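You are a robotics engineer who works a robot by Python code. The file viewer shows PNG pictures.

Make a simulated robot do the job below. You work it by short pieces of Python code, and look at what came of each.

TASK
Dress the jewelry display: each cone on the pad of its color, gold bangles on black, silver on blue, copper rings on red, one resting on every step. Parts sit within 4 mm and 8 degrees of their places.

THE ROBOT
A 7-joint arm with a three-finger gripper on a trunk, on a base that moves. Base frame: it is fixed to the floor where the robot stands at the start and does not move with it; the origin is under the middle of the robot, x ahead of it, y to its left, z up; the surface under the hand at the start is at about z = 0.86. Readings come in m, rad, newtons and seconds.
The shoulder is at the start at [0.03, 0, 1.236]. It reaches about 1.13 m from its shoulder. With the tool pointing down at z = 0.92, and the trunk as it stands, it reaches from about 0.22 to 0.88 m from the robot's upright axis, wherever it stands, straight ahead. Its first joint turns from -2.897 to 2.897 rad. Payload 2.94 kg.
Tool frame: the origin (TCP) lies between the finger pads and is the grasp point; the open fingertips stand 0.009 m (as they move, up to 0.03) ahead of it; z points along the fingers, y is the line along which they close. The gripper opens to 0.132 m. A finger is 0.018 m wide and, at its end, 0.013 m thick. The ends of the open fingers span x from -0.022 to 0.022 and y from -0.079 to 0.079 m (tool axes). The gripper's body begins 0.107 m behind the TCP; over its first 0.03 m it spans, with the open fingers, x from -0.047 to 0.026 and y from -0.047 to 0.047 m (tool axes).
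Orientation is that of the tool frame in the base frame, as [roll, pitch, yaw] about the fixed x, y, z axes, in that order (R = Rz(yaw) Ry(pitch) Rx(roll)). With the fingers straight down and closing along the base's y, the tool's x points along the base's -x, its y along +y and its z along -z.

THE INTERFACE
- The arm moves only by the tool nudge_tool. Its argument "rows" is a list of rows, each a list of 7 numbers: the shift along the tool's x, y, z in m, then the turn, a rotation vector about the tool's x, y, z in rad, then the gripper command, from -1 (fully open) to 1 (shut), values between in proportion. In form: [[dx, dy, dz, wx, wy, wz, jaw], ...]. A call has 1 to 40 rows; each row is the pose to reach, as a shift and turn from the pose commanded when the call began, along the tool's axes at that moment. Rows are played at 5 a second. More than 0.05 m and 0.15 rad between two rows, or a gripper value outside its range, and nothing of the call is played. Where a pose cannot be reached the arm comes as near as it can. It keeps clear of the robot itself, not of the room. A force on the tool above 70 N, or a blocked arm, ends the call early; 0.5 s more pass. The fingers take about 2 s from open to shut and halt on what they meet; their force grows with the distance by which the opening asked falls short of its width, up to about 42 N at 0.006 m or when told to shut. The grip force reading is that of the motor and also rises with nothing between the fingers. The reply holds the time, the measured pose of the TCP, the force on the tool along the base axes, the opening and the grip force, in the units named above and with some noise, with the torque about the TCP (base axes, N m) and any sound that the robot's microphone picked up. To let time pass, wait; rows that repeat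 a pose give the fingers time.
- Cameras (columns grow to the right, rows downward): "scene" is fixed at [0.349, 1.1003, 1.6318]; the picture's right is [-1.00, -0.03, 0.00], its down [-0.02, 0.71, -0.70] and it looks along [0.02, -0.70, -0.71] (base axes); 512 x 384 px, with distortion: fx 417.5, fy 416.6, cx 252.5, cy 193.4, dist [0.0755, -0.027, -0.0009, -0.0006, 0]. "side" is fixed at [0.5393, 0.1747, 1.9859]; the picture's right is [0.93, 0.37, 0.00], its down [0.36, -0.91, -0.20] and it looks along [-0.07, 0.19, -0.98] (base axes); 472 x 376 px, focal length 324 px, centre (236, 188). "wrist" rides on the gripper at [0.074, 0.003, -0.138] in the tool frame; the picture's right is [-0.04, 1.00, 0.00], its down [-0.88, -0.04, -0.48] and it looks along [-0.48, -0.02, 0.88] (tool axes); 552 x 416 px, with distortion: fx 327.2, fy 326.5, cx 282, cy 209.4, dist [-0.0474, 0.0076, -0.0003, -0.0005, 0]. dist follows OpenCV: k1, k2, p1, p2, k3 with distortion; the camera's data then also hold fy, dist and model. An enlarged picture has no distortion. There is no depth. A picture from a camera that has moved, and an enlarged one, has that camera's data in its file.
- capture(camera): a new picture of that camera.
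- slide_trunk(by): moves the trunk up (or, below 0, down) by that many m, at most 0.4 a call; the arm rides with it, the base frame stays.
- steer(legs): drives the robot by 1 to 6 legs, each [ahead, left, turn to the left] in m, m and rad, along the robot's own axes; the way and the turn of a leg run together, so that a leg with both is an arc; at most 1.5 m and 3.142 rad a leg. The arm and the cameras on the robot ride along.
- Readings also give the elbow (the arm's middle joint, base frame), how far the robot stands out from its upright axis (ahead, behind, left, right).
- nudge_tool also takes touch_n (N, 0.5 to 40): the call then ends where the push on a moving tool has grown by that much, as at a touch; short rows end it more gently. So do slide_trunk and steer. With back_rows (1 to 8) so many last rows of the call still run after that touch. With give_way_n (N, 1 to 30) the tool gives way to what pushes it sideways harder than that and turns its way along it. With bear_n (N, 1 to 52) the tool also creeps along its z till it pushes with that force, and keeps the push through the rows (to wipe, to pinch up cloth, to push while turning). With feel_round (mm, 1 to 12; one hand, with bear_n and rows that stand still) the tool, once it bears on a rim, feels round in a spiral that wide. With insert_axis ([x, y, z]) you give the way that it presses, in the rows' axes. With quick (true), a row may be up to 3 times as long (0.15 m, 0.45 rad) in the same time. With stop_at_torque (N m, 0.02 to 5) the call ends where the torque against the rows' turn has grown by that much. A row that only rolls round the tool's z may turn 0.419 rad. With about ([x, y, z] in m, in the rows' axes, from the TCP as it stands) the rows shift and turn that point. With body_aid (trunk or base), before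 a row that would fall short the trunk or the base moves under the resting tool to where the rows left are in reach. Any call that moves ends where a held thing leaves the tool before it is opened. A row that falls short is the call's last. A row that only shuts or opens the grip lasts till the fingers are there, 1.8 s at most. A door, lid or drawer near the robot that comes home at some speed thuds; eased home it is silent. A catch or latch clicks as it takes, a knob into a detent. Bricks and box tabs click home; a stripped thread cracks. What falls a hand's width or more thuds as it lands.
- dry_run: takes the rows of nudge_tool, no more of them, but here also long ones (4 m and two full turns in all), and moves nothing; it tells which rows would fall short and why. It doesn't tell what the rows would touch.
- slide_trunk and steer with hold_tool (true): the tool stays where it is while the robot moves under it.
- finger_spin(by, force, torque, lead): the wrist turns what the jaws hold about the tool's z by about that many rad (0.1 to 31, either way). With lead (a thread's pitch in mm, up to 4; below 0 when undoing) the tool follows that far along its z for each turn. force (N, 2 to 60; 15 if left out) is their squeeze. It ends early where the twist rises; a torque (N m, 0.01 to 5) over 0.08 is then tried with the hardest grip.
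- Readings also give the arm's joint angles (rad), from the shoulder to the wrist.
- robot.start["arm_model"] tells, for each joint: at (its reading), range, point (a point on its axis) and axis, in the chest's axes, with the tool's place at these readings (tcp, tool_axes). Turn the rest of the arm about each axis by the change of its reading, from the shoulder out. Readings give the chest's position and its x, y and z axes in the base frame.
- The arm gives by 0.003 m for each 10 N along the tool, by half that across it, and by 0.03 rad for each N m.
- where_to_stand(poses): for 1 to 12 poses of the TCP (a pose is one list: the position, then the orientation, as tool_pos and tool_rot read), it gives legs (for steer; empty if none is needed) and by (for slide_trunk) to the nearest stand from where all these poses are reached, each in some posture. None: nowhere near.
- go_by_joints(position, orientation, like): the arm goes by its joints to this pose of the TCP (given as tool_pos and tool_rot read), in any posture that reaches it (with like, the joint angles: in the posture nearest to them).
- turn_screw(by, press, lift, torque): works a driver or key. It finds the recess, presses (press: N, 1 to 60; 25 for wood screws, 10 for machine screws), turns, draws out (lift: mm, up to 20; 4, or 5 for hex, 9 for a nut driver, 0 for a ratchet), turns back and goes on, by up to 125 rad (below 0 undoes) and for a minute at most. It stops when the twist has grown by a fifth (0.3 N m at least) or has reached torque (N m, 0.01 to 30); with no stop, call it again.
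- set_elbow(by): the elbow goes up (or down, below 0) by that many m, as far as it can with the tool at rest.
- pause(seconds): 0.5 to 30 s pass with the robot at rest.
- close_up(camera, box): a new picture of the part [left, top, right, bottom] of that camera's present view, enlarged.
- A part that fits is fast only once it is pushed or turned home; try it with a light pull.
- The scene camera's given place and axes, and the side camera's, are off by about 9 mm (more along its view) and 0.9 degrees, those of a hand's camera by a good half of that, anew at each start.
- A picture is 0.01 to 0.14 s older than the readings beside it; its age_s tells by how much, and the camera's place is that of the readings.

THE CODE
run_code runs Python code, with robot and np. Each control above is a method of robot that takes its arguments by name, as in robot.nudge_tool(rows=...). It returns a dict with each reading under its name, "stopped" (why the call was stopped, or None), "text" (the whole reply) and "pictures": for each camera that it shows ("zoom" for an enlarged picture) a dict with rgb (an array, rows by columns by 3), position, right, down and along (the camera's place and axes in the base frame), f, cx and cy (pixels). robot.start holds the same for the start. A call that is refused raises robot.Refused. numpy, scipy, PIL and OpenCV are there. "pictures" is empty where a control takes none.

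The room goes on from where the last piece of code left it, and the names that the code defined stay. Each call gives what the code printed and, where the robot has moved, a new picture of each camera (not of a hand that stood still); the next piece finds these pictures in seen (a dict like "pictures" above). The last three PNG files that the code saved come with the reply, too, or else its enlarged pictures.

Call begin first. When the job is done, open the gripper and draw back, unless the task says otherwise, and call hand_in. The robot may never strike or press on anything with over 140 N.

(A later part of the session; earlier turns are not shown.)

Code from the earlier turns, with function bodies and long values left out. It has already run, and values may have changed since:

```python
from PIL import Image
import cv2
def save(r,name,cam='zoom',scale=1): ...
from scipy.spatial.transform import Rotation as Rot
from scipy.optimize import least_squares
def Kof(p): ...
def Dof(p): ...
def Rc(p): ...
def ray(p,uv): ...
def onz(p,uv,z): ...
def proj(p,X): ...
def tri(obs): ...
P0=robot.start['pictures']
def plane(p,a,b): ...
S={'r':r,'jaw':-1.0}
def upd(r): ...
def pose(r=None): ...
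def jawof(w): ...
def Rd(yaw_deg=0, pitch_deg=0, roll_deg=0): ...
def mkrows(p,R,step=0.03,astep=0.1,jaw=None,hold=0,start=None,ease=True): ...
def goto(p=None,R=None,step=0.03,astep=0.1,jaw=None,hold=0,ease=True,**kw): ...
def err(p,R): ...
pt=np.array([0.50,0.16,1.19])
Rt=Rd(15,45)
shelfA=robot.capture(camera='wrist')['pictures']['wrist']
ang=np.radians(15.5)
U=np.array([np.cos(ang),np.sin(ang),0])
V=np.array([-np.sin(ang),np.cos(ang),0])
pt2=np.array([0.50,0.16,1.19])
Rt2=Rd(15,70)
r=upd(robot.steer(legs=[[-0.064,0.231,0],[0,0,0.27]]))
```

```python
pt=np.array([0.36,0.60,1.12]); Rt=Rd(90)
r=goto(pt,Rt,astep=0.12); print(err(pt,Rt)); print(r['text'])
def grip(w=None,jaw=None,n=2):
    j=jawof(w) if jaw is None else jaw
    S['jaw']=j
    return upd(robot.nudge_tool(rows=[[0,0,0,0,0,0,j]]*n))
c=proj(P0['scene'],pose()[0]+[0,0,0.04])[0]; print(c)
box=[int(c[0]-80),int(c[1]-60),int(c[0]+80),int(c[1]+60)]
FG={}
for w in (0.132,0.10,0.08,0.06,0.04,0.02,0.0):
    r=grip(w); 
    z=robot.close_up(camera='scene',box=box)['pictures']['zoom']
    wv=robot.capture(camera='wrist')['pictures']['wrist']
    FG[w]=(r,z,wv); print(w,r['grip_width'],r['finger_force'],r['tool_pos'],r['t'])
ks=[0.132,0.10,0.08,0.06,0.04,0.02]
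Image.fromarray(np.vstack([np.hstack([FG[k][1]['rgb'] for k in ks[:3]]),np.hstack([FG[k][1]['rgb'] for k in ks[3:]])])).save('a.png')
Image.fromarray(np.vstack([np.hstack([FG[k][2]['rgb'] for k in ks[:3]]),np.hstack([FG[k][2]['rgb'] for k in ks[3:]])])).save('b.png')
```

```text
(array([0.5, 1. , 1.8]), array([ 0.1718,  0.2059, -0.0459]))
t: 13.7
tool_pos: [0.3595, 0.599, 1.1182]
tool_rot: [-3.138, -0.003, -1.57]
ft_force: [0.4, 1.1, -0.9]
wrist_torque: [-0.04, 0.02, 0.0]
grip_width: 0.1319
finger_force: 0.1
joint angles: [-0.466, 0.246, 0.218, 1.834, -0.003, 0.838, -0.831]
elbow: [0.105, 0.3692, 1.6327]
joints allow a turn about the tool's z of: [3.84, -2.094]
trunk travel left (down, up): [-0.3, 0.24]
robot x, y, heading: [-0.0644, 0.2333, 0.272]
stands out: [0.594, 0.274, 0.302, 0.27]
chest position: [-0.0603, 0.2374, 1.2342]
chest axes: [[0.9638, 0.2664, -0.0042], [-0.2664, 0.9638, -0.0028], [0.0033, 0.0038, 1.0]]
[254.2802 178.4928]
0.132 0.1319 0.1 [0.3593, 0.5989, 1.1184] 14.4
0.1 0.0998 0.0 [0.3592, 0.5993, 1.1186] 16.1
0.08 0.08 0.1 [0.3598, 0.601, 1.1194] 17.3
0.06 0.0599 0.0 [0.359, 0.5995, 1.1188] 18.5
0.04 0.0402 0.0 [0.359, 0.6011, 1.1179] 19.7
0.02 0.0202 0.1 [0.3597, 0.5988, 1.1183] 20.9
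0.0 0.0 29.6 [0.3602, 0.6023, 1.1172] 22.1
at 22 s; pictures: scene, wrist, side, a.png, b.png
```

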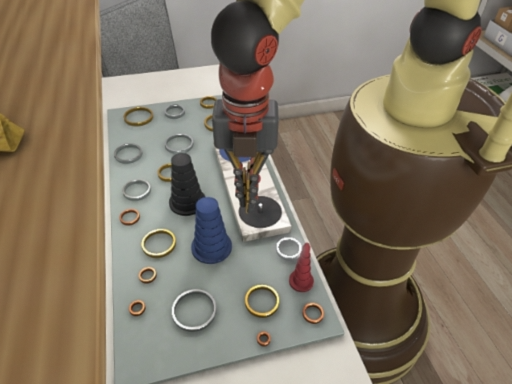

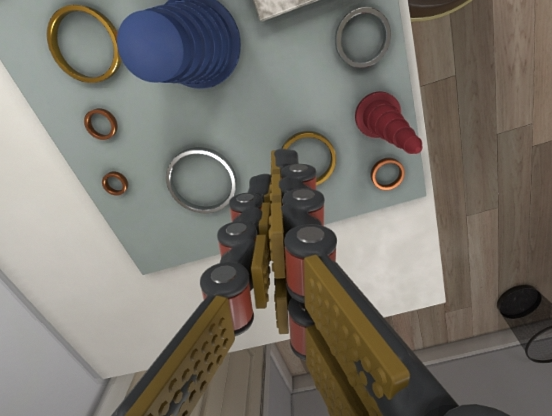

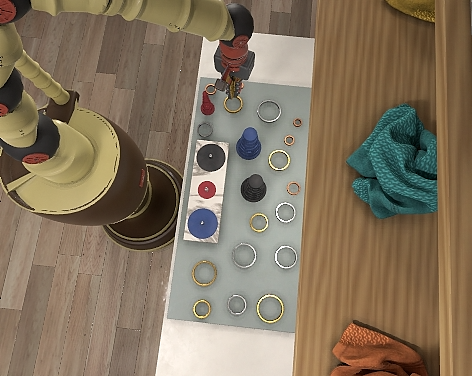

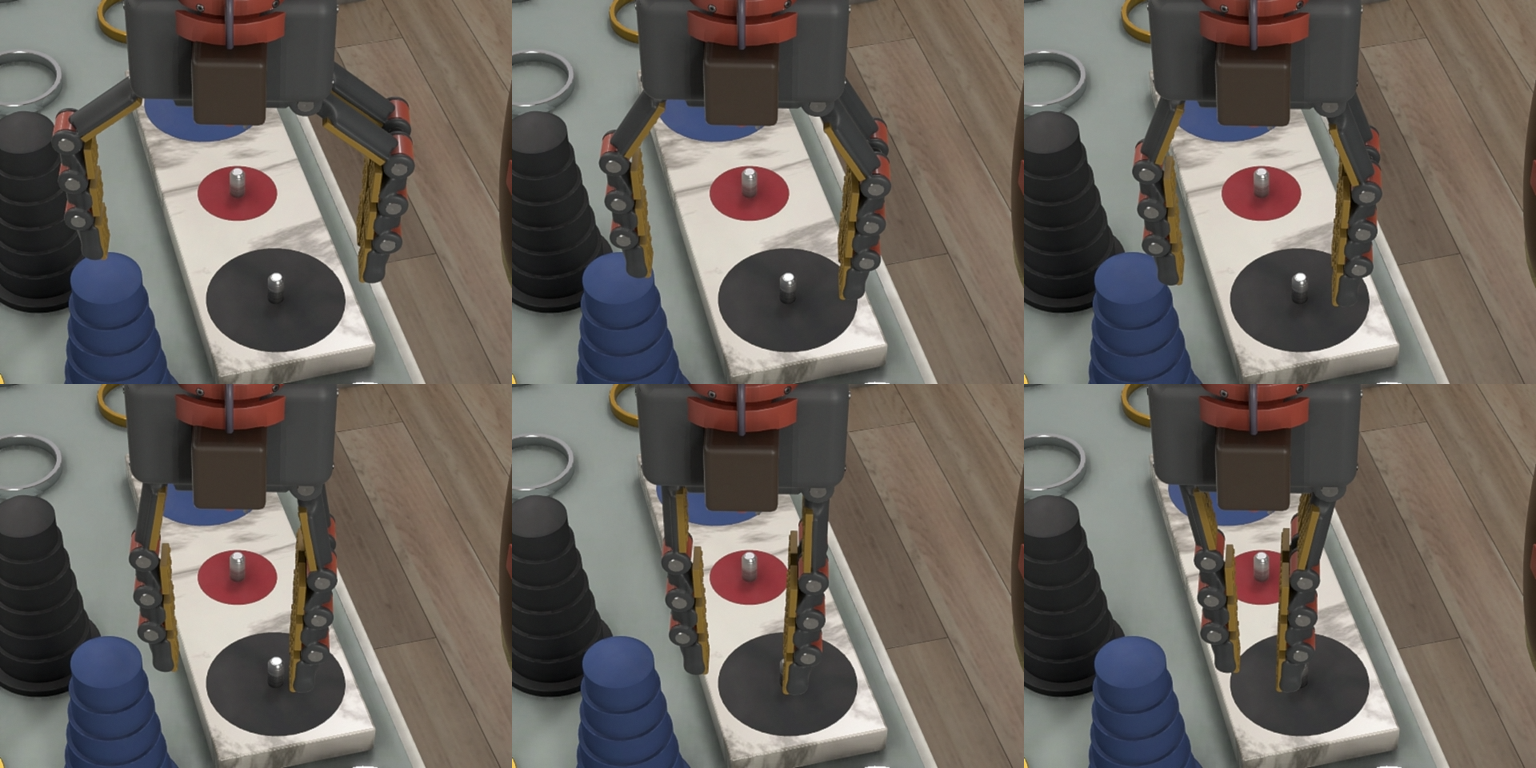

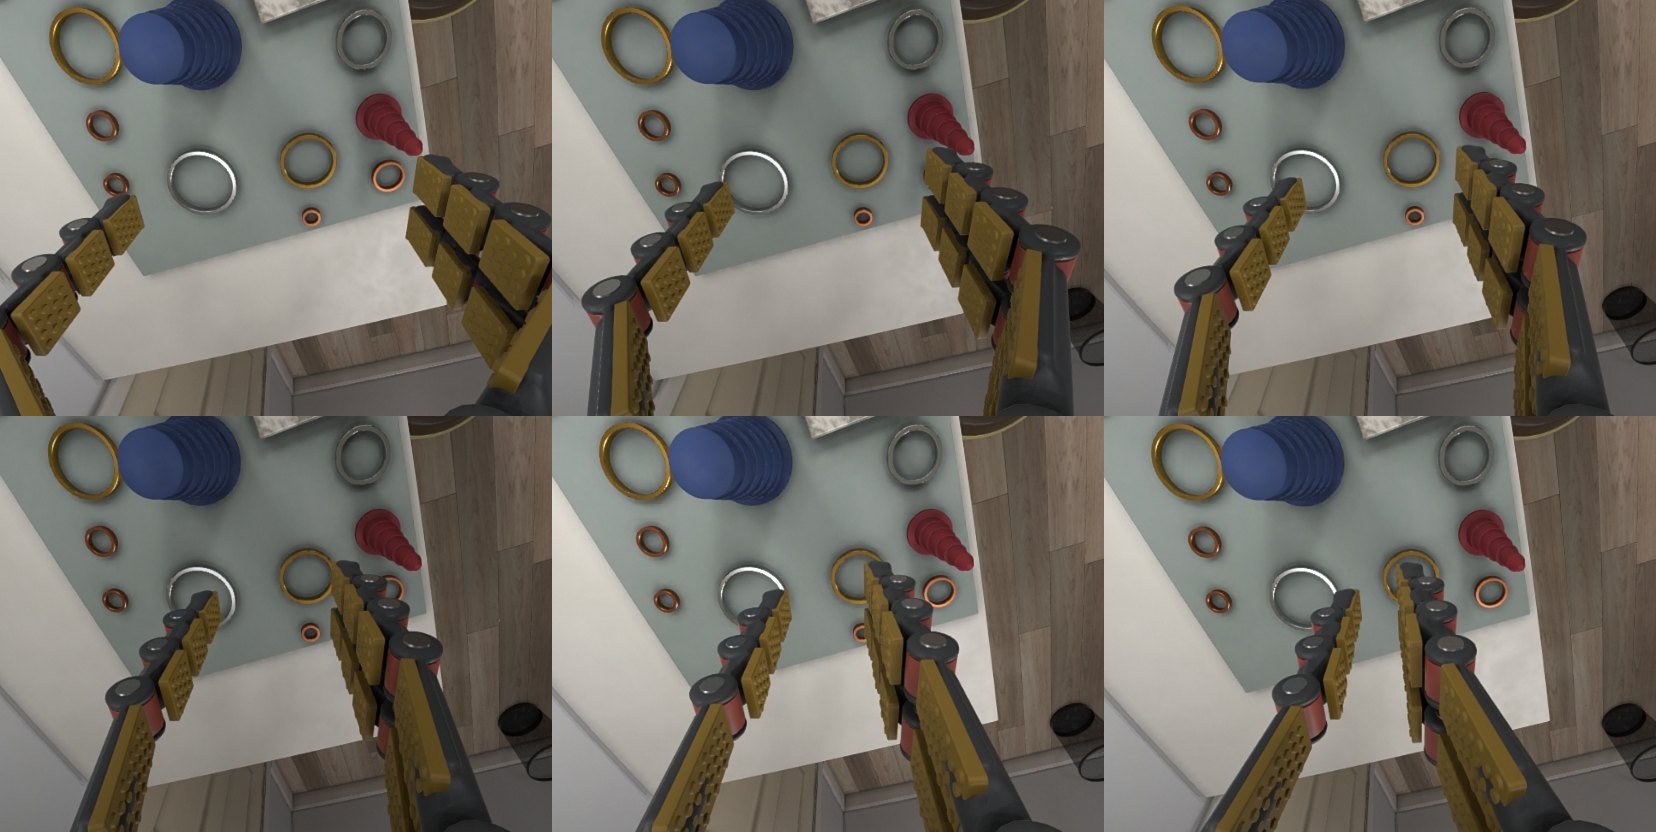

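```python
r=grip(0.10)
L=[]
for i in range(24):
    r=upd(robot.pause(seconds=0.5)); L.append([r['t'],*r['tool_pos'],*r['tool_rot'],*r['chest position']]); 
L=np.array(L); print(L)
for i in range(12):
    r=upd(robot.nudge_tool(rows=[[0,0,0,0,0,0,S['jaw']]])); print(r['t'],r['tool_pos'],r['tool_rot'],r['chest position'],r['joint angles'])
```

```text
[[24.6     0.3587  0.6009  1.1177 -3.141  -0.003  -1.572  -0.0605  0.2372  1.2342]
 [25.1     0.3587  0.6009  1.1177 -3.141  -0.003  -1.572  -0.0605  0.2372  1.2342]
 [25.6     0.3587  0.6009  1.1177 -3.141  -0.003  -1.572  -0.0605  0.2372  1.2342]
 [26.1     0.3587  0.6009  1.1177 -3.141  -0.003  -1.572  -0.0605  0.2372  1.2342]
 [26.7     0.3587  0.6009  1.1177 -3.141  -0.003  -1.572  -0.0605  0.2372  1.2342]
 [27.2     0.3587  0.6009  1.1177 -3.141  -0.003  -1.572  -0.0605  0.2372  1.2342]
 [27.7     0.3587  0.6008  1.1177 -3.141  -0.003  -1.572  -0.0605  0.2372  1.2342]
 [28.2     0.3587  0.6009  1.1177 -3.141  -0.003  -1.572  -0.0605  0.2372  1.2342]
 [28.7     0.3587  0.6009  1.1177 -3.141  -0.003  -1.572  -0.0605  0.2372  1.2342]
 [29.2     0.3587  0.6009  1.1177 -3.141  -0.003  -1.572  -0.0605  0.2372  1.2342]
 [29.7     0.3587  0.6009  1.1177 -3.141  -0.003  -1.572  -0.0605  0.2372  1.2342]
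 [30.2     0.3587  0.6009  1.1177 -3.141  -0.003  -1.572  -0.0605  0.2372  1.2342]
 [30.7     0.3587  0.6009  1.1177 -3.141  -0.003  -1.572  -0.0605  0.2372  1.2342]
 [31.2     0.3587  0.6009  1.1177 -3.141  -0.003  -1.572  -0.0605  0.2372  1.2342]
 [31.8     0.3587  0.6009  1.1177 -3.141  -0.003  -1.572  -0.0605  0.2372  1.2342]
 [32.3     0.3587  0.6009  1.1177 -3.141  -0.003  -1.572  -0.0605  0.2372  1.2342]
 [32.8     0.3587  0.6009  1.1177 -3.141  -0.003  -1.572  -0.0605  0.2372  1.2342]
 [33.3     0.3587  0.6008  1.1177 -3.141  -0.003  -1.572  -0.0605  0.2372  1.2342]
 [33.8     0.3587  0.6009  1.1177 -3.141  -0.003  -1.572  -0.0605  0.2372  1.2342]
 [34.3     0.3587  0.6008  1.1177 -3.141  -0.003  -1.572  -0.0605  0.2372  1.2342]
 [34.8     0.3587  0.6009  1.1177 -3.141  -0.003  -1.572  -0.0605  0.2372  1.2342]
 [35.3     0.3587  0.6009  1.1177 -3.141  -0.003  -1.572  -0.0605  0.2372  1.2342]
 [35.8     0.3587  0.6008  1.1177 -3.141  -0.003  -1.572  -0.0605  0.2372  1.2342]
 [36.4     0.3587  0.6009  1.1177 -3.141  -0.003  -1.572  -0.0605  0.2372  1.2342]]
36.6 [0.3587, 0.6009, 1.1177] [-3.141, -0.003, -1.572] [-0.0605, 0.2372, 1.2342] [-0.468, 0.248, 0.22, 1.834, -0.003, 0.838, -0.829]
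36.9 [0.3587, 0.6009, 1.1177] [-3.141, -0.003, -1.572] [-0.0605, 0.2372, 1.2342] [-0.468, 0.248, 0.22, 1.834, -0.003, 0.838, -0.829]
37.2 [0.3587, 0.6009, 1.1177] [-3.141, -0.003, -1.572] [-0.0605, 0.2372, 1.2342] [-0.468, 0.248, 0.22, 1.834, -0.003, 0.838, -0.829]
37.5 [0.3587, 0.6009, 1.1177] [-3.141, -0.003, -1.572] [-0.0605, 0.2372, 1.2342] [-0.468, 0.248, 0.22, 1.834, -0.003, 0.838, -0.829]
37.8 [0.3587, 0.6009, 1.1177] [-3.141, -0.003, -1.572] [-0.0605, 0.2372, 1.2342] [-0.468, 0.248, 0.22, 1.834, -0.003, 0.838, -0.829]
38.1 [0.3587, 0.6009, 1.1177] [-3.141, -0.003, -1.572] [-0.0605, 0.2372, 1.2342] [-0.468, 0.248, 0.22, 1.834, -0.003, 0.838, -0.829]
38.4 [0.3587, 0.6009, 1.1177] [-3.141, -0.003, -1.572] [-0.0605, 0.2372, 1.2342] [-0.468, 0.248, 0.22, 1.834, -0.003, 0.838, -0.829]
38.7 [0.3587, 0.6009, 1.1177] [-3.141, -0.003, -1.572] [-0.0605, 0.2372, 1.2342] [-0.468, 0.248, 0.22, 1.834, -0.003, 0.838, -0.829]
39.0 [0.3587, 0.6009, 1.1177] [-3.141, -0.003, -1.572] [-0.0605, 0.2372, 1.2342] [-0.468, 0.248, 0.22, 1.834, -0.003, 0.838, -0.829]
39.3 [0.3587, 0.6008, 1.1177] [-3.141, -0.003, -1.572] [-0.0605, 0.2372, 1.2342] [-0.468, 0.248, 0.22, 1.834, -0.003, 0.838, -0.829]
39.6 [0.3587, 0.6009, 1.1177] [-3.141, -0.003, -1.572] [-0.0605, 0.2372, 1.2342] [-0.468, 0.248, 0.22, 1.834, -0.003, 0.838, -0.829]
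39.9 [0.3587, 0.6009, 1.1177] [-3.141, -0.003, -1.572] [-0.0605, 0.2372, 1.2342] [-0.468, 0.248, 0.22, 1.834, -0.003, 0.838, -0.829]
at 40 s; pictures: scene, wrist, side
```

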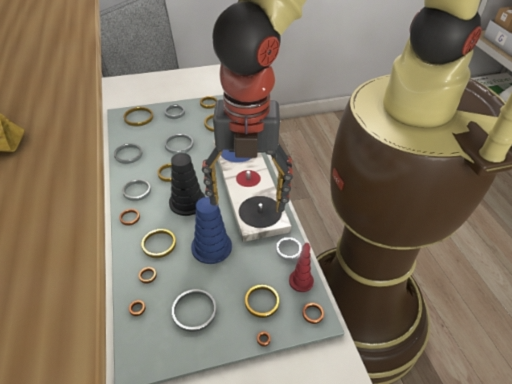

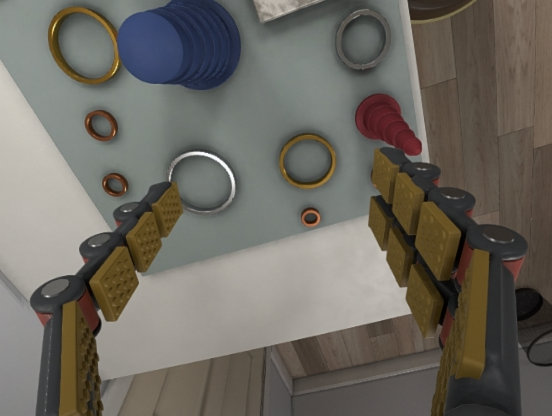

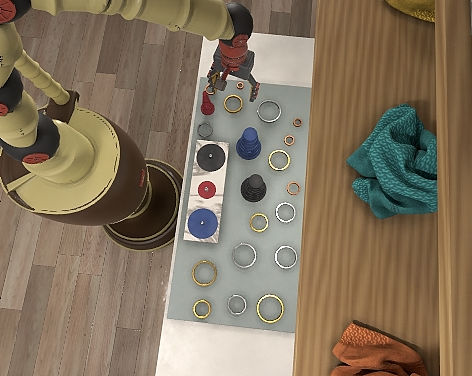

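```python
def nud(dw,n=1,hold=0,**kw):
    p0,Ra=pose(); d=Ra.T@np.array(dw,float)
    rows=[[*(d*(i+1)/n),0,0,0,S['jaw']] for i in range(n)]; rows+=[rows[-1]]*hold
    r=upd(robot.nudge_tool(rows=[[float(x) for x in q] for q in rows],**kw))
    if r['stopped']: print('STOPPED:',r['stopped'])
    return r
cum=np.zeros(3); pb=pose()[0]
for dw in [(0.001,0,0),(0.001,0,0),(0,0.001,0),(0,-0.0005,0),(0,0,-0.001),(0,0,-0.005),(0,0,-0.005),(0,0,-0.005),(0,0,0.016),(-0.002,0,0),(0,-0.0005,0),(0.0003,0,0),(0.0003,0,0),(0.0003,0,0),(0,0.0003,0),(0,0.0003,0)]:
    p0=pose()[0]; r=nud(dw); cum+=dw; p1=pose()[0]
    r2=upd(robot.pause(seconds=0.5))
    print(np.array(dw)*1000,(p1-p0)*1000,'cum err',(p1-pb-cum)*1000,'after pause',(pose()[0]-pb-cum)*1000,r['tool_rot'],r['t'])
```

```text
[1. 0. 0.] [2.2 0.1 0.4] cum err [1.2 0.1 0.4] after pause [ 1.1 -0.1  0.3] [-3.141, -0.003, -1.572] 40.3
[1. 0. 0.] [ 1.3 -0.3  0. ] cum err [ 1.4 -0.4  0.3] after pause [ 1.2 -0.5  0.3] [-3.141, -0.003, -1.572] 41.4
[0. 1. 0.] [ 0.   1.1 -0.2] cum err [ 1.2 -0.4  0.1] after pause [ 1.3 -0.3  0.2] [-3.141, -0.003, -1.572] 42.4
[ 0.  -0.5  0. ] [0. 0. 0.] cum err [1.3 0.2 0.2] after pause [1.2 0.2 0.2] [-3.141, -0.003, -1.572] 43.2
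[ 0.  0. -1.] [-0.2 -1.  -0.6] cum err [ 1.  -0.8  0.6] after pause [ 1.1 -0.8  0.7] [-3.141, -0.003, -1.572] 44.2
[ 0.  0. -5.] [ 0.4 -0.4 -5.5] cum err [ 1.5 -1.2  0.2] after pause [ 1.4 -1.4  0.5] [-3.141, -0.005, -1.572] 45.3
[ 0.  0. -5.] [-0.9  1.6 -6.3] cum err [ 0.5  0.2 -0.8] after pause [ 0.5 -0.3 -0.6] [-3.141, -0.003, -1.572] 46.4
[ 0.  0. -5.] [ 0.7 -0.4 -4.7] cum err [ 1.2 -0.7 -0.3] after pause [ 1.1 -0.8 -0. ] [-3.141, -0.003, -1.572] 47.4
[ 0.  0. 16.] [ 1.4 -0.1 15. ] cum err [ 2.5 -0.9 -1. ] after pause [ 2.3 -1.2 -0.8] [-3.141, -0.003, -1.572] 48.7
[-2.  0.  0.] [-3.6 -0.2  1.6] cum err [ 0.7 -1.4  0.8] after pause [ 0.9 -1.3  0.8] [-3.139, -0.003, -1.572] 49.8
[ 0.  -0.5  0. ] [-0.1 -0.6  0.3] cum err [ 0.8 -1.4  1.1] after pause [ 0.8 -1.4  1. ] [-3.141, -0.003, -1.572] 50.6
[0.3 0.  0. ] [0. 0. 0.] cum err [ 0.5 -1.4  1. ] after pause [ 0.5 -1.4  1. ] [-3.141, -0.003, -1.572] 51.4
[0.3 0.  0. ] [0. 0. 0.] cum err [ 0.2 -1.4  1. ] after pause [ 0.2 -1.4  1. ] [-3.141, -0.003, -1.572] 52.2
[0.3 0.  0. ] [ 2.8 -0.4 -0.7] cum err [ 2.7 -1.8  0.3] after pause [ 2.4 -1.4  0.6] [-3.141, -0.003, -1.572] 53.4
[0.  0.3 0. ] [-1.9  1.4 -0.2] cum err [ 0.5 -0.3  0.4] after pause [ 0.5 -0.3  0.3] [-3.141, -0.003, -1.572] 54.2
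[0.  0.3 0. ] [-0.1  0.4  0.3] cum err [ 0.4 -0.2  0.6] after pause [ 0.5 -0.2  0.6] [-3.141, -0.003, -1.572] 55.1
at 56 s; pictures: scene, wrist, side
```

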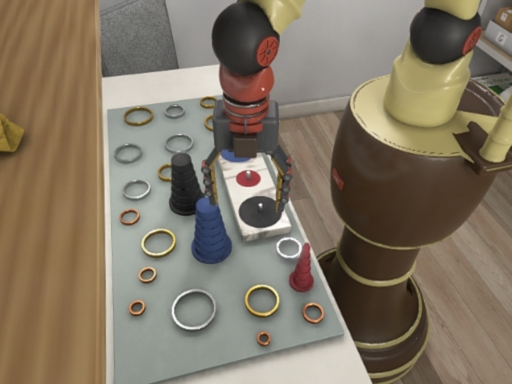

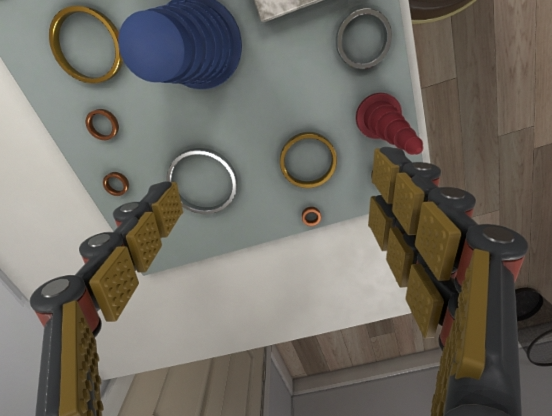

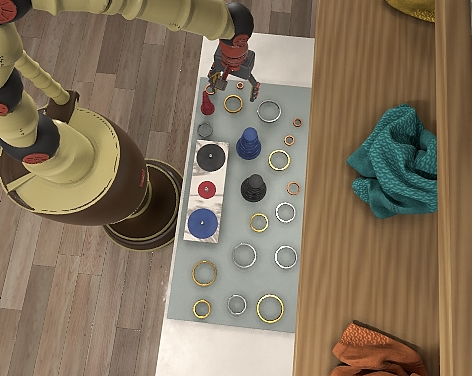

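```python
S['cp'],S['cR']=pose()
def fuse(K,KR=None):
    p,R=pose(); KR=K if KR is None else KR
    S['cp']=S['cp']+K*(p-S['cp'])
    S['cR']=Rot.from_rotvec(KR*Rot.from_matrix(R@S['cR'].T).as_rotvec()).as_matrix()@S['cR']
def goto(p=None,R=None,step=0.03,astep=0.1,jaw=None,hold=0,ease=True,K=None,**kw):
    p0,Ra=S['cp'],S['cR']
    p=p0 if p is None else np.array(p,float); R=Ra if R is None else R
    rows=mkrows(p,R,step,astep,jaw,hold,start=(p0,Ra),ease=ease)
    if len(rows)>40:
        pm=(p0+p)/2; Rm=Ra@Rot.from_rotvec(Rot.from_matrix(Ra.T@R).as_rotvec()/2).as_matrix()
        r=goto(pm,Rm,step,astep,jaw,0,ease,K,**kw)
        if r['stopped']: return r
        return goto(p,R,step,astep,jaw,hold,ease,K,**kw)
    r=upd(robot.nudge_tool(rows=rows,**kw))
    if jaw is not None: S['jaw']=jaw
    if r['stopped']:
        print('STOPPED:',r['stopped']); S['cp'],S['cR']=pose()
    else:
        S['cp'],S['cR']=p.copy(),R.copy()
        big=np.linalg.norm(p-p0)>0.06 or np.linalg.norm(Rot.from_matrix(Ra.T@R).as_rotvec())>0.2
        fuse(K if K is not None else (0.7 if big else 0.25))
    return r
def wcap(): return robot.capture(camera='wrist')['pictures']['wrist']
def zoomat(cam,p,X,rad,minw=92):
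    X=np.array(X,float); c=proj(p,X)[0]; d=(X-p['position'])@p['along']
    H,W=p['rgb'].shape[:2]
    h=max(rad/d*p['f'],minw/2*H/W); w=h*W/H
    if w>W/2: w=W/2;h=H/2
    cx=np.clip(c[0],w,W-w); cy=np.clip(c[1],h,H-h)
    return robot.close_up(camera=cam,box=[int(cx-w),int(cy-h),int(cx+w),int(cy+h)])['pictures']['zoom']
r=grip(0.132)
PADS={'blue':np.array([0.403,0.213,0.888]),'red':np.array([0.372,0.328,0.888]),'black':np.array([0.338,0.452,0.888])}
CAL=[]
def calview(p,R):
    r=goto(p,R,step=0.04,astep=0.12)
    r=upd(robot.pause(seconds=0.5))
    w=wcap(); zs={}
    for k,X in PADS.items():
        c=proj(w,X)[0]
        if 20<c[0]<532 and 15<c[1]<400: zs[k]=zoomat('wrist',w,X,0.068 if k!='red' else 0.045)
    CAL.append(dict(r=r,w=w,zs=zs)); print(r['tool_pos'],r['tool_rot'],list(zs))
C=PADS['red']
def back(yaw,d): return np.array([-d*np.cos(np.radians(yaw)),-d*np.sin(np.radians(yaw)),0])
calview([0.372,0.36,1.12]+back(90,0.06),Rd(90))
calview([0.372,0.328,1.10]+back(55,0.02),Rd(55))
calview([0.372,0.328,1.10]+back(15,0.02),Rd(15))
calview([0.372,0.328,1.22]+back(15,0.05),Rd(15))
Image.fromarray(np.vstack([np.hstack([c['w']['rgb'] for c in CAL[:2]]),np.hstack([c['w']['rgb'] for c in CAL[2:4]])])).save('a.png')
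Image.fromarray(np.hstack([z['rgb'] for z in CAL[2]['zs'].values()])).save('b.png')
```

```text
[0.3744, 0.3004, 1.1178] [3.139, 0.002, -1.573] ['blue', 'red', 'black']
[0.3615, 0.31, 1.1] [-3.14, -0.001, -2.174] ['blue', 'red', 'black']
[0.3529, 0.3239, 1.1] [3.14, 0.0, -2.875] ['blue', 'red', 'black']
[0.3218, 0.315, 1.2203] [-3.141, 0.004, -2.884] ['blue', 'red', 'black']
at 67 s; pictures: scene, wrist, side, a.png, b.png
```

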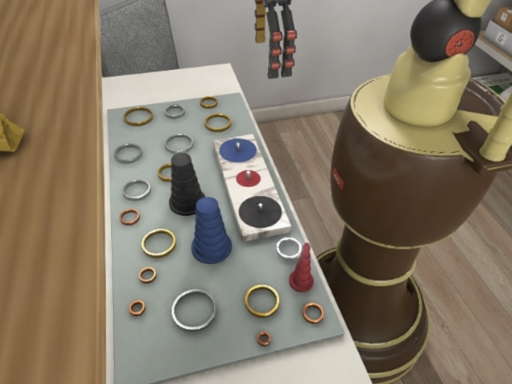

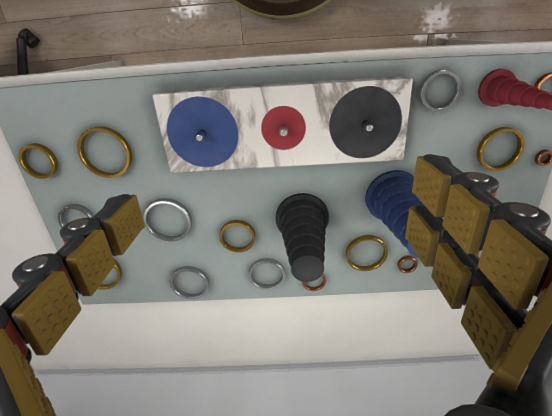

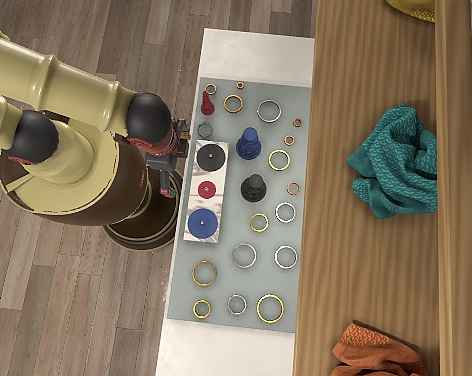

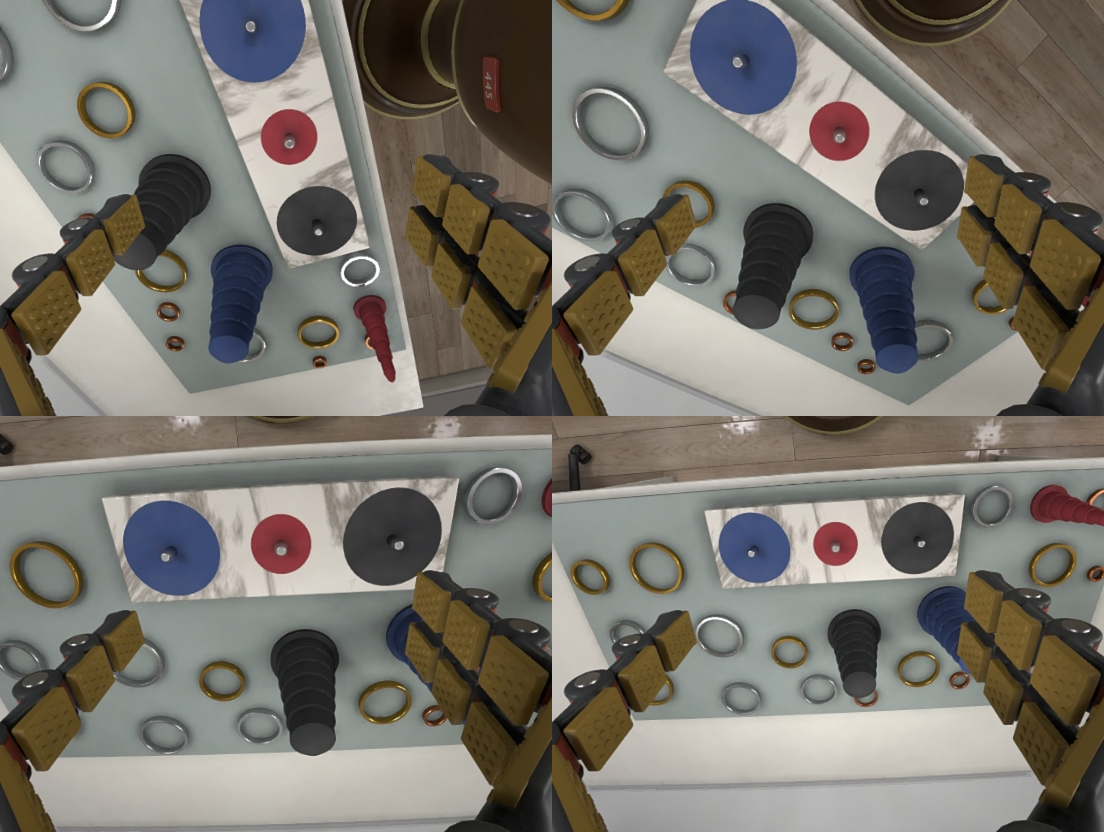

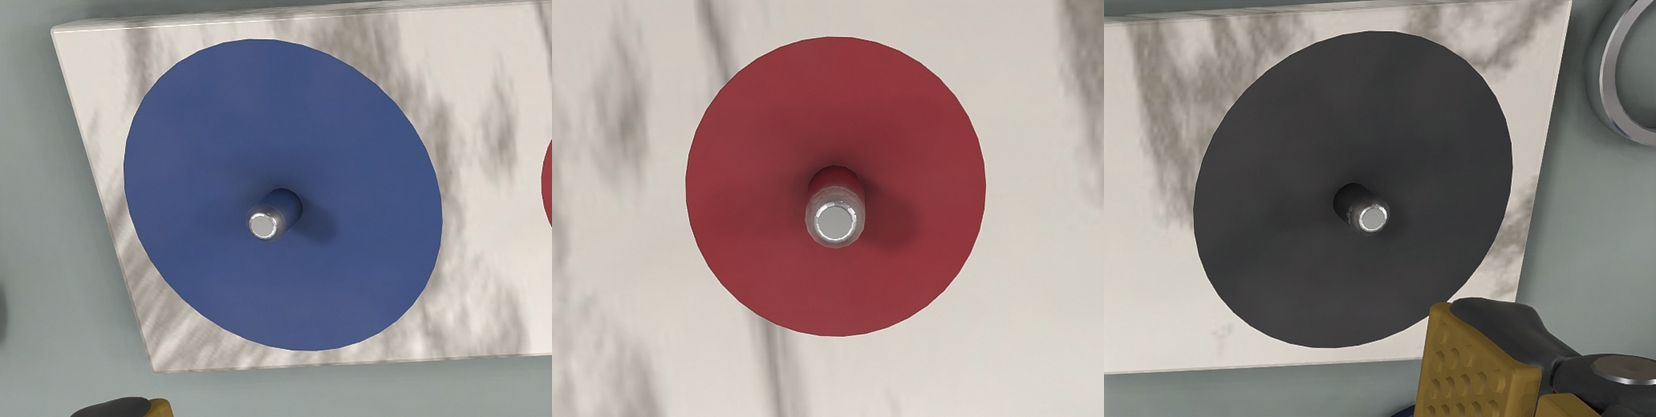

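```python
calview([0.372,0.328,1.10]+back(-30,0.03),Rd(-30))
calview([0.372,0.328,1.10]+back(-75,0.07),Rd(-75))
calview([0.372,0.328,1.12]+back(-115,0.04),Rd(-115))
calview([0.372,0.328,1.10]+back(-150,0.03),Rd(-150))
calview([0.372,0.328,1.10]+back(-75,-0.03),Rd(-75,-22))
calview([0.372,0.328,1.10]+back(-75,0.16),Rd(-75,18))
calview([0.372,0.328,1.12]+back(15,-0.05),Rd(15,-20))
calview([0.372,0.328,1.10]+back(15,0.0)+0.07*V,Rd(15,0,-18))
calview([0.372,0.328,1.10]+back(15,0.0)-0.07*V,Rd(15,0,18))
ims=[c['w']['rgb'] for c in CAL[4:13]]
Image.fromarray(np.vstack([np.hstack(ims[i:i+3]) for i in (0,3,6)])).save('a.png')
```

```text
[0.3453, 0.3435, 1.1017] [3.138, -0.002, 2.621] ['blue', 'red', 'black']
[0.3538, 0.3948, 1.0981] [-3.139, 0.003, 1.835] ['blue', 'red', 'black']
[0.3892, 0.3645, 1.1189] [-3.137, -0.004, 1.137] ['blue', 'red', 'black']
[0.3979, 0.3441, 1.1005] [3.137, -0.001, 0.522] ['blue', 'red', 'black']
[0.3812, 0.2958, 1.1004] [-3.139, -0.385, 1.836] ['blue', 'red', 'black']
[0.329, 0.4839, 1.1] [3.139, 0.316, 1.83] ['blue', 'red', 'black']
[0.4207, 0.3425, 1.119] [3.141, -0.351, -2.88] ['blue', 'red', 'black']
[0.3526, 0.3965, 1.1003] [-2.825, -0.001, -2.881] ['blue', 'red', 'black']
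[0.3904, 0.2604, 1.098] [2.829, 0.007, -2.88] ['blue', 'red', 'black']
at 94 s; pictures: scene, wrist, side, a.png
```

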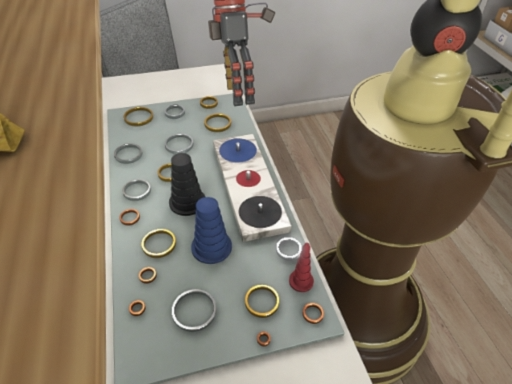

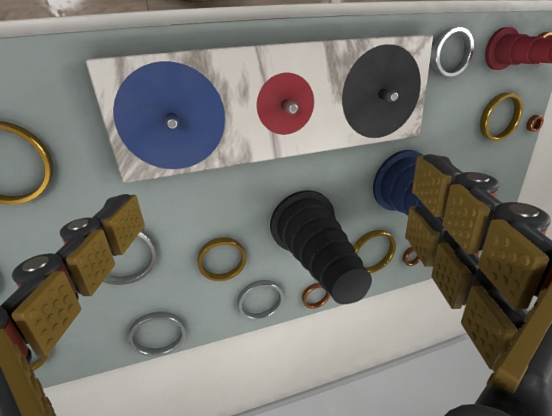

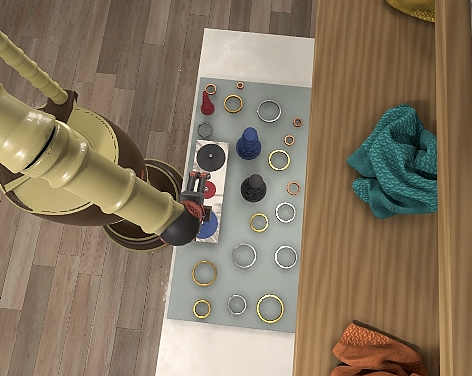

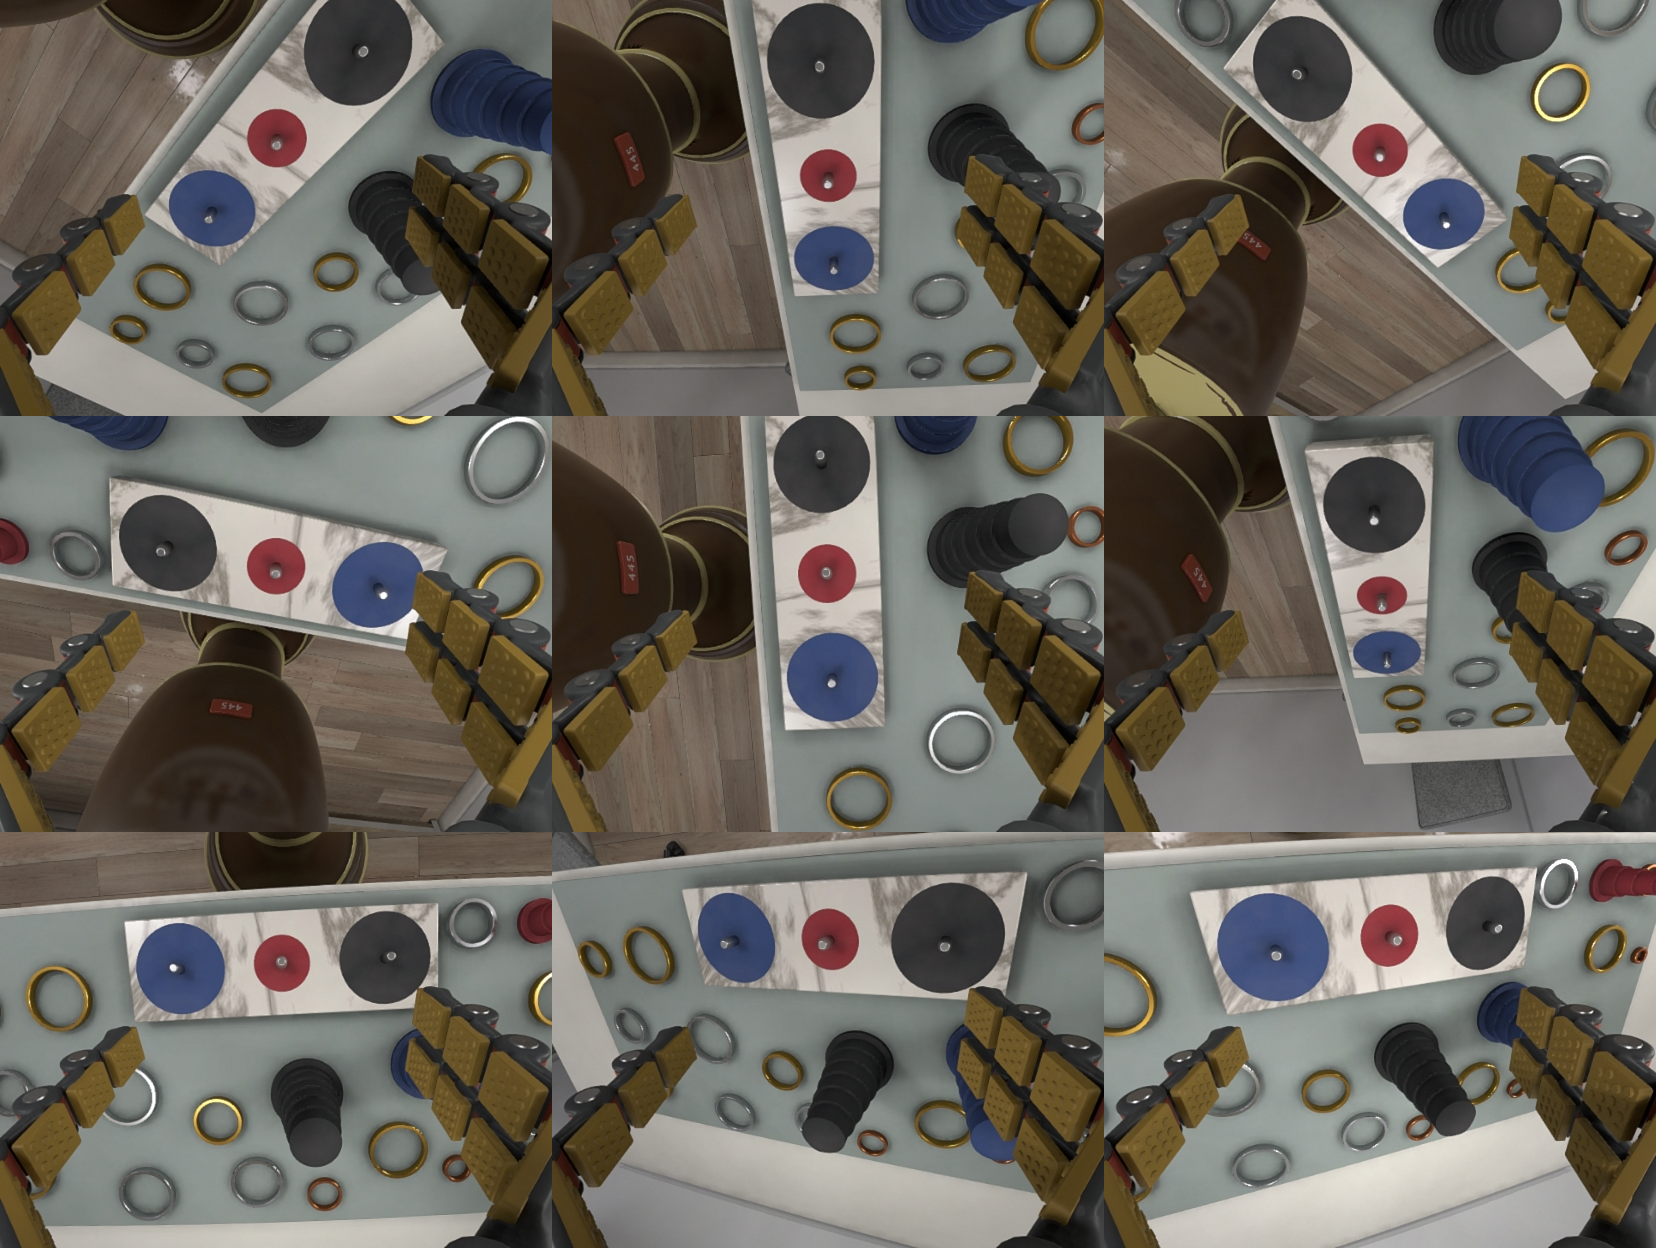

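```python
from scipy import ndimage as ndi
def padpts(z,k):
    im=cv2.GaussianBlur(z['rgb'].astype(np.float32),(0,0),1.0); R_,G_,B_=im[...,0],im[...,1],im[...,2]
    if k=='blue': m=(B_-R_>28)
    elif k=='red': m=(R_-G_>50)&(R_-B_>40)&(np.abs(G_-B_)<25)
    else: m=(im.max(2)<105)&(im.max(2)-im.min(2)<18)
    m=ndi.binary_opening(m,iterations=2)
    lab,n=ndi.label(m); c=proj(z,PADS[k])[0]
    yy,xx=np.mgrid[:m.shape[0],:m.shape[1]]
    near=(xx-c[0])**2+(yy-c[1])**2<90**2
    cnt=np.bincount(lab[near].ravel(),minlength=n+1); cnt[0]=0
    m=ndi.binary_fill_holes(lab==cnt.argmax())
    cs,_=cv2.findContours(m.astype(np.uint8),cv2.RETR_EXTERNAL,cv2.CHAIN_APPROX_NONE); P=max(cs,key=len)[:,0].astype(float)
    H,W=m.shape; P=P[(P[:,0]>6)&(P[:,0]<W-7)&(P[:,1]>6)&(P[:,1]<H-7)][::4]
    cen=P.mean(0); nrm=(P-cen)/np.linalg.norm(P-cen,axis=1,keepdims=True)
    g=im.mean(2); t=np.arange(-5,5.01,0.25); out=[]
    for p,nn in zip(P,nrm):
        q=p+t[:,None]*nn; v=ndi.map_coordinates(g,[q[:,1],q[:,0]],order=1)
        if v[-1]-v[0]<45: continue
        d=np.gradient(v); d=np.clip(d-0.3*d.max(),0,None); out.append(p+nn*(d@t)/d.sum())
    return np.array(out)
OBS=[]
for i,c in enumerate(CAL):
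    for k,z in c['zs'].items():
        P=padpts(z,k); OBS.append((i,k,z,P))
def corr(p,he):
    q=dict(p); R=Rc(p); Rn=R@Rot.from_rotvec(he[3:6]).as_matrix()
    q['position']=np.array(p['position'])+R@he[:3]; q['right'],q['down'],q['along']=Rn.T
    return q
names=['blue','red','black']
def res(x,obs=OBS,per=False):
    he=x[:6]; out=[]
    for i,k,z,P in obs:
        j=names.index(k); cx,cy,r=x[7+3*j:10+3*j]
        X=onz(corr(z,he),P,x[6]); out.append((np.hypot(X[:,0]-cx,X[:,1]-cy)-r)*1000)
    return out if per else np.concatenate(out)
x0=np.r_[np.zeros(6),0.888,0.403,0.213,0.05,0.372,0.328,0.03,0.338,0.452,0.05]
sol=least_squares(res,x0,loss='soft_l1',f_scale=0.3,x_scale=0.001); x=sol.x
print(x[:3]*1000,np.degrees(x[3:6]),x[6],x[7:].reshape(3,3))
for (i,k,z,P),e in zip(OBS,res(x,per=True)):
    j=names.index(k); X=onz(corr(z,x[:6]),P,x[6])
    f=least_squares(lambda c:np.hypot(X[:,0]-c[0],X[:,1]-c[1])-c[2],x[7+3*j:10+3*j],loss='soft_l1',f_scale=0.0002).x
    print(i,k,len(P),round(np.median(np.abs(e)),2),np.round((f-x[7+3*j:10+3*j])*1000,2))
```

```text
[ 5.93   -0.9148  7.539 ] [ 0.3277 -0.6512  0.6557] 0.8951330123589922 [[0.3939 0.2189 0.0505]
 [0.3646 0.3292 0.0312]
 [0.3351 0.4395 0.0505]]
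0 blue 150 0.16 [-0.09 -0.35  0.08]
0 red 208 0.18 [-0.19 -0.18  0.01]
0 black 213 0.22 [-0.05 -0.31 -0.02]
1 blue 214 0.89 [-0.76  0.91 -0.17]
1 red 209 0.7 [-0.73  0.67 -0.11]
1 black 210 0.37 [-0.56  0.18 -0.19]
2 blue 222 0.72 [-0.49  0.9  -0.12]
2 red 211 0.61 [-0.49  0.72 -0.08]
2 black 219 0.48 [-0.53  0.45 -0.11]
3 blue 221 0.16 [0.2  0.06 0.08]
3 red 187 0.22 [0.16 0.28 0.04]
3 black 222 0.33 [0.12 0.48 0.07]
4 blue 213 0.71 [-0.49 -0.89 -0.15]
4 red 208 0.82 [-0.25 -1.15 -0.07]
4 black 183 0.99 [-0.14 -1.28 -0.07]
5 blue 206 1.59 [-1.68 -1.58  0.17]
5 red 205 1.43 [-1.66 -1.29  0.13]
5 black 229 1.33 [-1.69 -0.76  0.23]
6 blue 211 0.34 [0.49 0.06 0.01]
6 red 205 0.3 [0.43 0.09 0.06]
6 black 224 0.47 [0.4  0.53 0.18]
7 blue 182 0.39 [ 0.07  0.74 -0.27]
7 red 203 0.14 [-0.12  0.17 -0.11]
7 black 217 0.09 [-0.13  0.01 -0.1 ]
8 blue 221 0.66 [0.73 0.58 0.03]
8 red 212 0.69 [0.72 0.65 0.05]
8 black 195 0.76 [0.61 1.04 0.19]
9 blue 187 0.33 [-0.21  0.5  -0.16]
9 red 184 0.14 [-0.03 -0.2   0.01]
9 black 210 0.19 [ 0.08 -0.26  0.04]
10 blue 223 0.38 [ 0.48 -0.31  0.17]
10 red 212 0.42 [0.59 0.15 0.03]
10 black 222 0.59 [ 0.83  0.12 -0.03]
11 blue 210 0.4 [ 0.09 -0.7   0.18]
11 red 209 0.16 [ 0.06 -0.26  0.06]
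11 black 229 0.11 [ 0.09 -0.16  0.03]
12 blue 227 0.23 [-0.13 -0.32 -0.01]
12 red 208 0.1 [ 0.08 -0.13  0.  ]
12 black 213 0.13 [ 0.21 -0.08  0.02]
at 94 s; pictures: none, as the robot has not moved
```

```python
HE=x[:6].copy(); ZP=x[6]; PR={}
for j,k in enumerate(names): PADS[k]=np.array([x[7+3*j],x[8+3*j],ZP]); PR[k]=x[9+3*j]
def padoff(k='red'):
    w=corr(wcap(),HE); z=zoomat('wrist',w,PADS[k],PR[k]*1.4); P=padpts(corr(z,HE),k); X=onz(corr(z,HE),P,ZP)
    f=least_squares(lambda c:np.hypot(X[:,0]-c[0],X[:,1]-c[1])-c[2],[*PADS[k][:2],PR[k]],loss='soft_l1',f_scale=0.0002).x
    return (f-[*PADS[k][:2],PR[k]])*1000
pc=np.array([0.35,0.325,1.10]); Rt=Rd(15)
goto(pc,Rt)
for d in [(0,0,0),U*0.03,-U*0.03,V*0.03,-V*0.03,(0,0,0.03),(0,0,-0.02),(0,0,0.03),U*0.03,-U*0.03,V*0.03,-V*0.03,(0,0,0.002),(0,0,0.002),(0,0,0.002)]:
    goto(pc+d); r=goto(pc); a=padoff(); r=upd(robot.pause(seconds=0.5))
    print(np.round(d,3),'read err',err(pc,Rt)[0],'vis',np.round(a,2),np.round(padoff(),2),r['joint angles'])
```

```text
[0 0 0] read err [-1.6 -0.6  0.8] vis [ 0.06  0.22 -0.11] [ 0.02  0.29 -0.1 ] [0.059, -0.07, 0.408, 2.121, 0.005, 0.681, -0.056]
[0.029 0.008 0.   ] read err [-0.3  1.3 -0.6] vis [ 0.01  0.27 -0.05] [ 0.04  0.25 -0.05] [0.063, -0.072, 0.41, 2.117, 0.003, 0.688, -0.058]
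[-0.029 -0.008 -0.   ] read err [-1.2 -0.3 -0.3] vis [ 0.7  -0.07  0.04] [ 0.75 -0.07  0.04] [0.059, -0.07, 0.415, 2.112, 0.003, 0.686, -0.054]
[-0.008  0.029  0.   ] read err [0.3 0.6 0.4] vis [ 0.19  0.17 -0.04] [ 0.25 -0.06 -0.03] [0.061, -0.077, 0.419, 2.117, 0.003, 0.684, -0.056]
[ 0.008 -0.029 -0.   ] read err [-1.  -0.6  0.7] vis [ 0.26  0.93 -0.09] [ 0.23  0.61 -0.07] [0.059, -0.075, 0.421, 2.112, 0.003, 0.684, -0.054]
[0.   0.   0.03] read err [-0.3  0.2 -0.6] vis [ 0.26 -0.87 -0.05] [0.21 0.2  0.07] [0.059, -0.079, 0.422, 2.112, 0.003, 0.688, -0.054]
[ 0.    0.   -0.02] read err [-1.5 -1.1  1. ] vis [ 1.03  0.56 -0.06] [-0.34  0.36 -0.01] [0.058, -0.068, 0.424, 2.11, 0.003, 0.675, -0.052]
[0.   0.   0.03] read err [-0.8  0.   0.9] vis [-0.19  0.36 -0.05] [ 0.26 -0.37 -0.06] [0.061, -0.073, 0.426, 2.112, 0.003, 0.677, -0.056]
[0.029 0.008 0.   ] read err [ 2.5  0.6 -1.8] vis [ 0.72 -0.58 -0.13] [ 0.57 -0.67 -0.11] [0.059, -0.08, 0.428, 2.114, 0.003, 0.681, -0.054]
[-0.029 -0.008 -0.   ] read err [-0.5 -0.3  0.8] vis [ 0.04  0.45 -0.06] [ 0.03  0.3  -0.06] [0.059, -0.073, 0.431, 2.105, 0.003, 0.679, -0.054]
[-0.008  0.029  0.   ] read err [ 1.  -0.8 -0.1] vis [1.34 1.32 0.04] [ 1.21 -0.15  0.14] [0.058, -0.079, 0.435, 2.107, 0.003, 0.679, -0.052]
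[ 0.008 -0.029 -0.   ] read err [-1.3 -1.   0. ] vis [ 0.64 -0.32 -0.04] [-0.66  0.16  0.01] [0.058, -0.079, 0.436, 2.103, 0.003, 0.681, -0.052]
[0.    0.    0.002] read err [ 0.3 -0.4  0.2] vis [ 1.04 -0.1  -0.03] [ 1.03 -0.15 -0.01] [0.059, -0.08, 0.436, 2.103, 0.003, 0.682, -0.054]
[0.    0.    0.002] read err [ 0.4  0.4 -0.7] vis [0.49 0.68 0.09] [0.34 0.62 0.09] [0.061, -0.08, 0.436, 2.105, 0.003, 0.682, -0.056]
[0.    0.    0.002] read err [ 0.2  0.2 -0.6] vis [ 1.    0.25 -0.  ] [ 0.96  0.23 -0.  ] [0.059, -0.08, 0.436, 2.103, 0.003, 0.682, -0.054]
at 134 s; pictures: scene, wrist, side, 295_zoom.png, 299_zoom.png, 302_zoom.png
```

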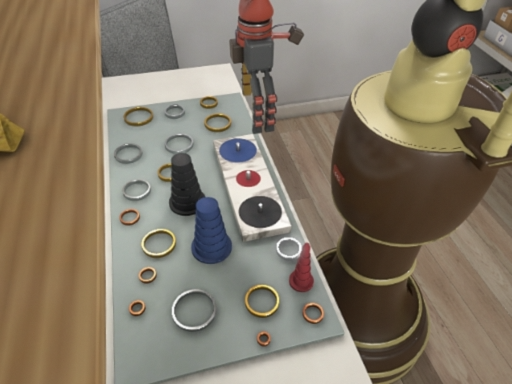

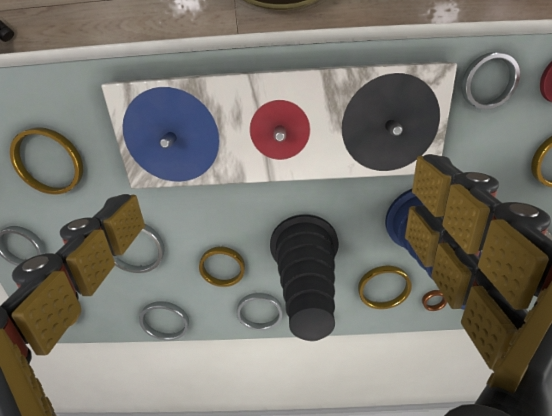

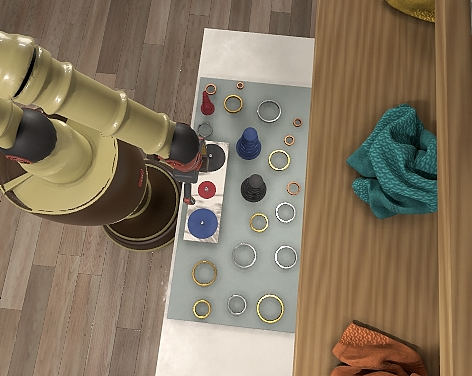

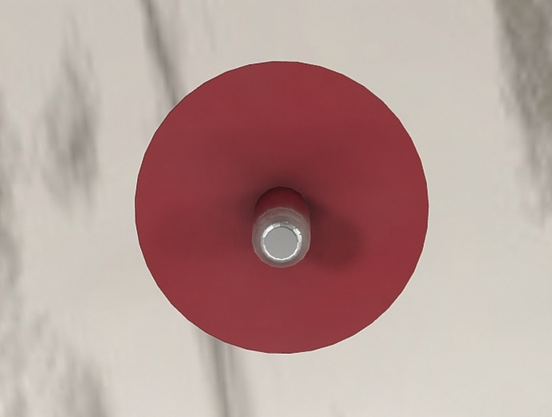

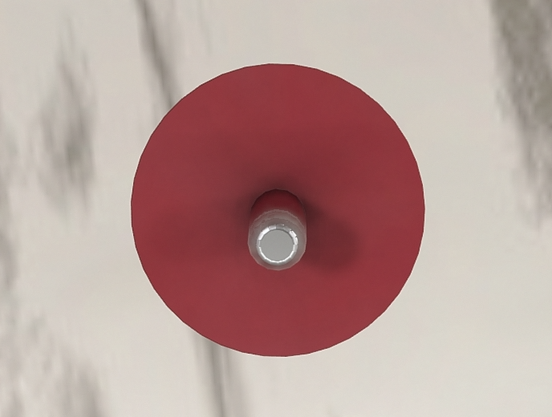

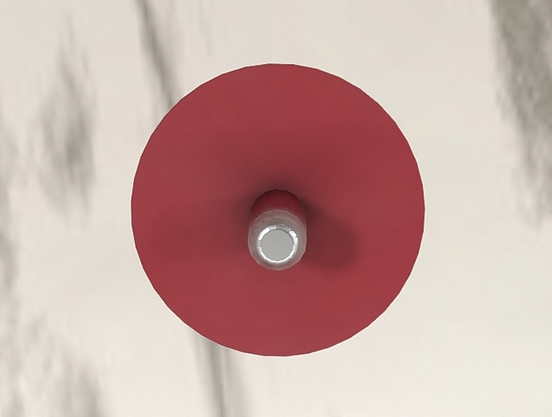

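```python
def cw(): return corr(wcap(),HE)
def wz(w,X,rad,minw=92): return corr(zoomat('wrist',w,X,rad,minw),HE)
CV={'black':[],'blue':[],'red':[]}
CONE0={'black':np.array([0.515,0.402]),'blue':np.array([0.442,0.538]),'red':np.array([0.252,0.62])}
def coneview(k,yaw,pitch=0,d=0.13,z=1.09):
    goto(np.r_[CONE0[k],z]+back(yaw,d),Rd(yaw,pitch),step=0.04,astep=0.12); upd(robot.pause(seconds=0.5))
    w=cw(); zz=wz(w,np.r_[CONE0[k],0.95],0.08); CV[k].append((w,zz)); return zz
a=coneview('black',15,15,0.13,1.03)
b=coneview('blue',30,15,0.13,1.03)
goto(S['cp']+[0,0,0.06])
c=coneview('red',100,15,0.13,1.03)
for n,z in zip('abc',(a,b,c)): save(z,n+'.png',scale=2)
```

```text
at 143 s; pictures: scene, wrist, side, a.png, b.png, c.png
```

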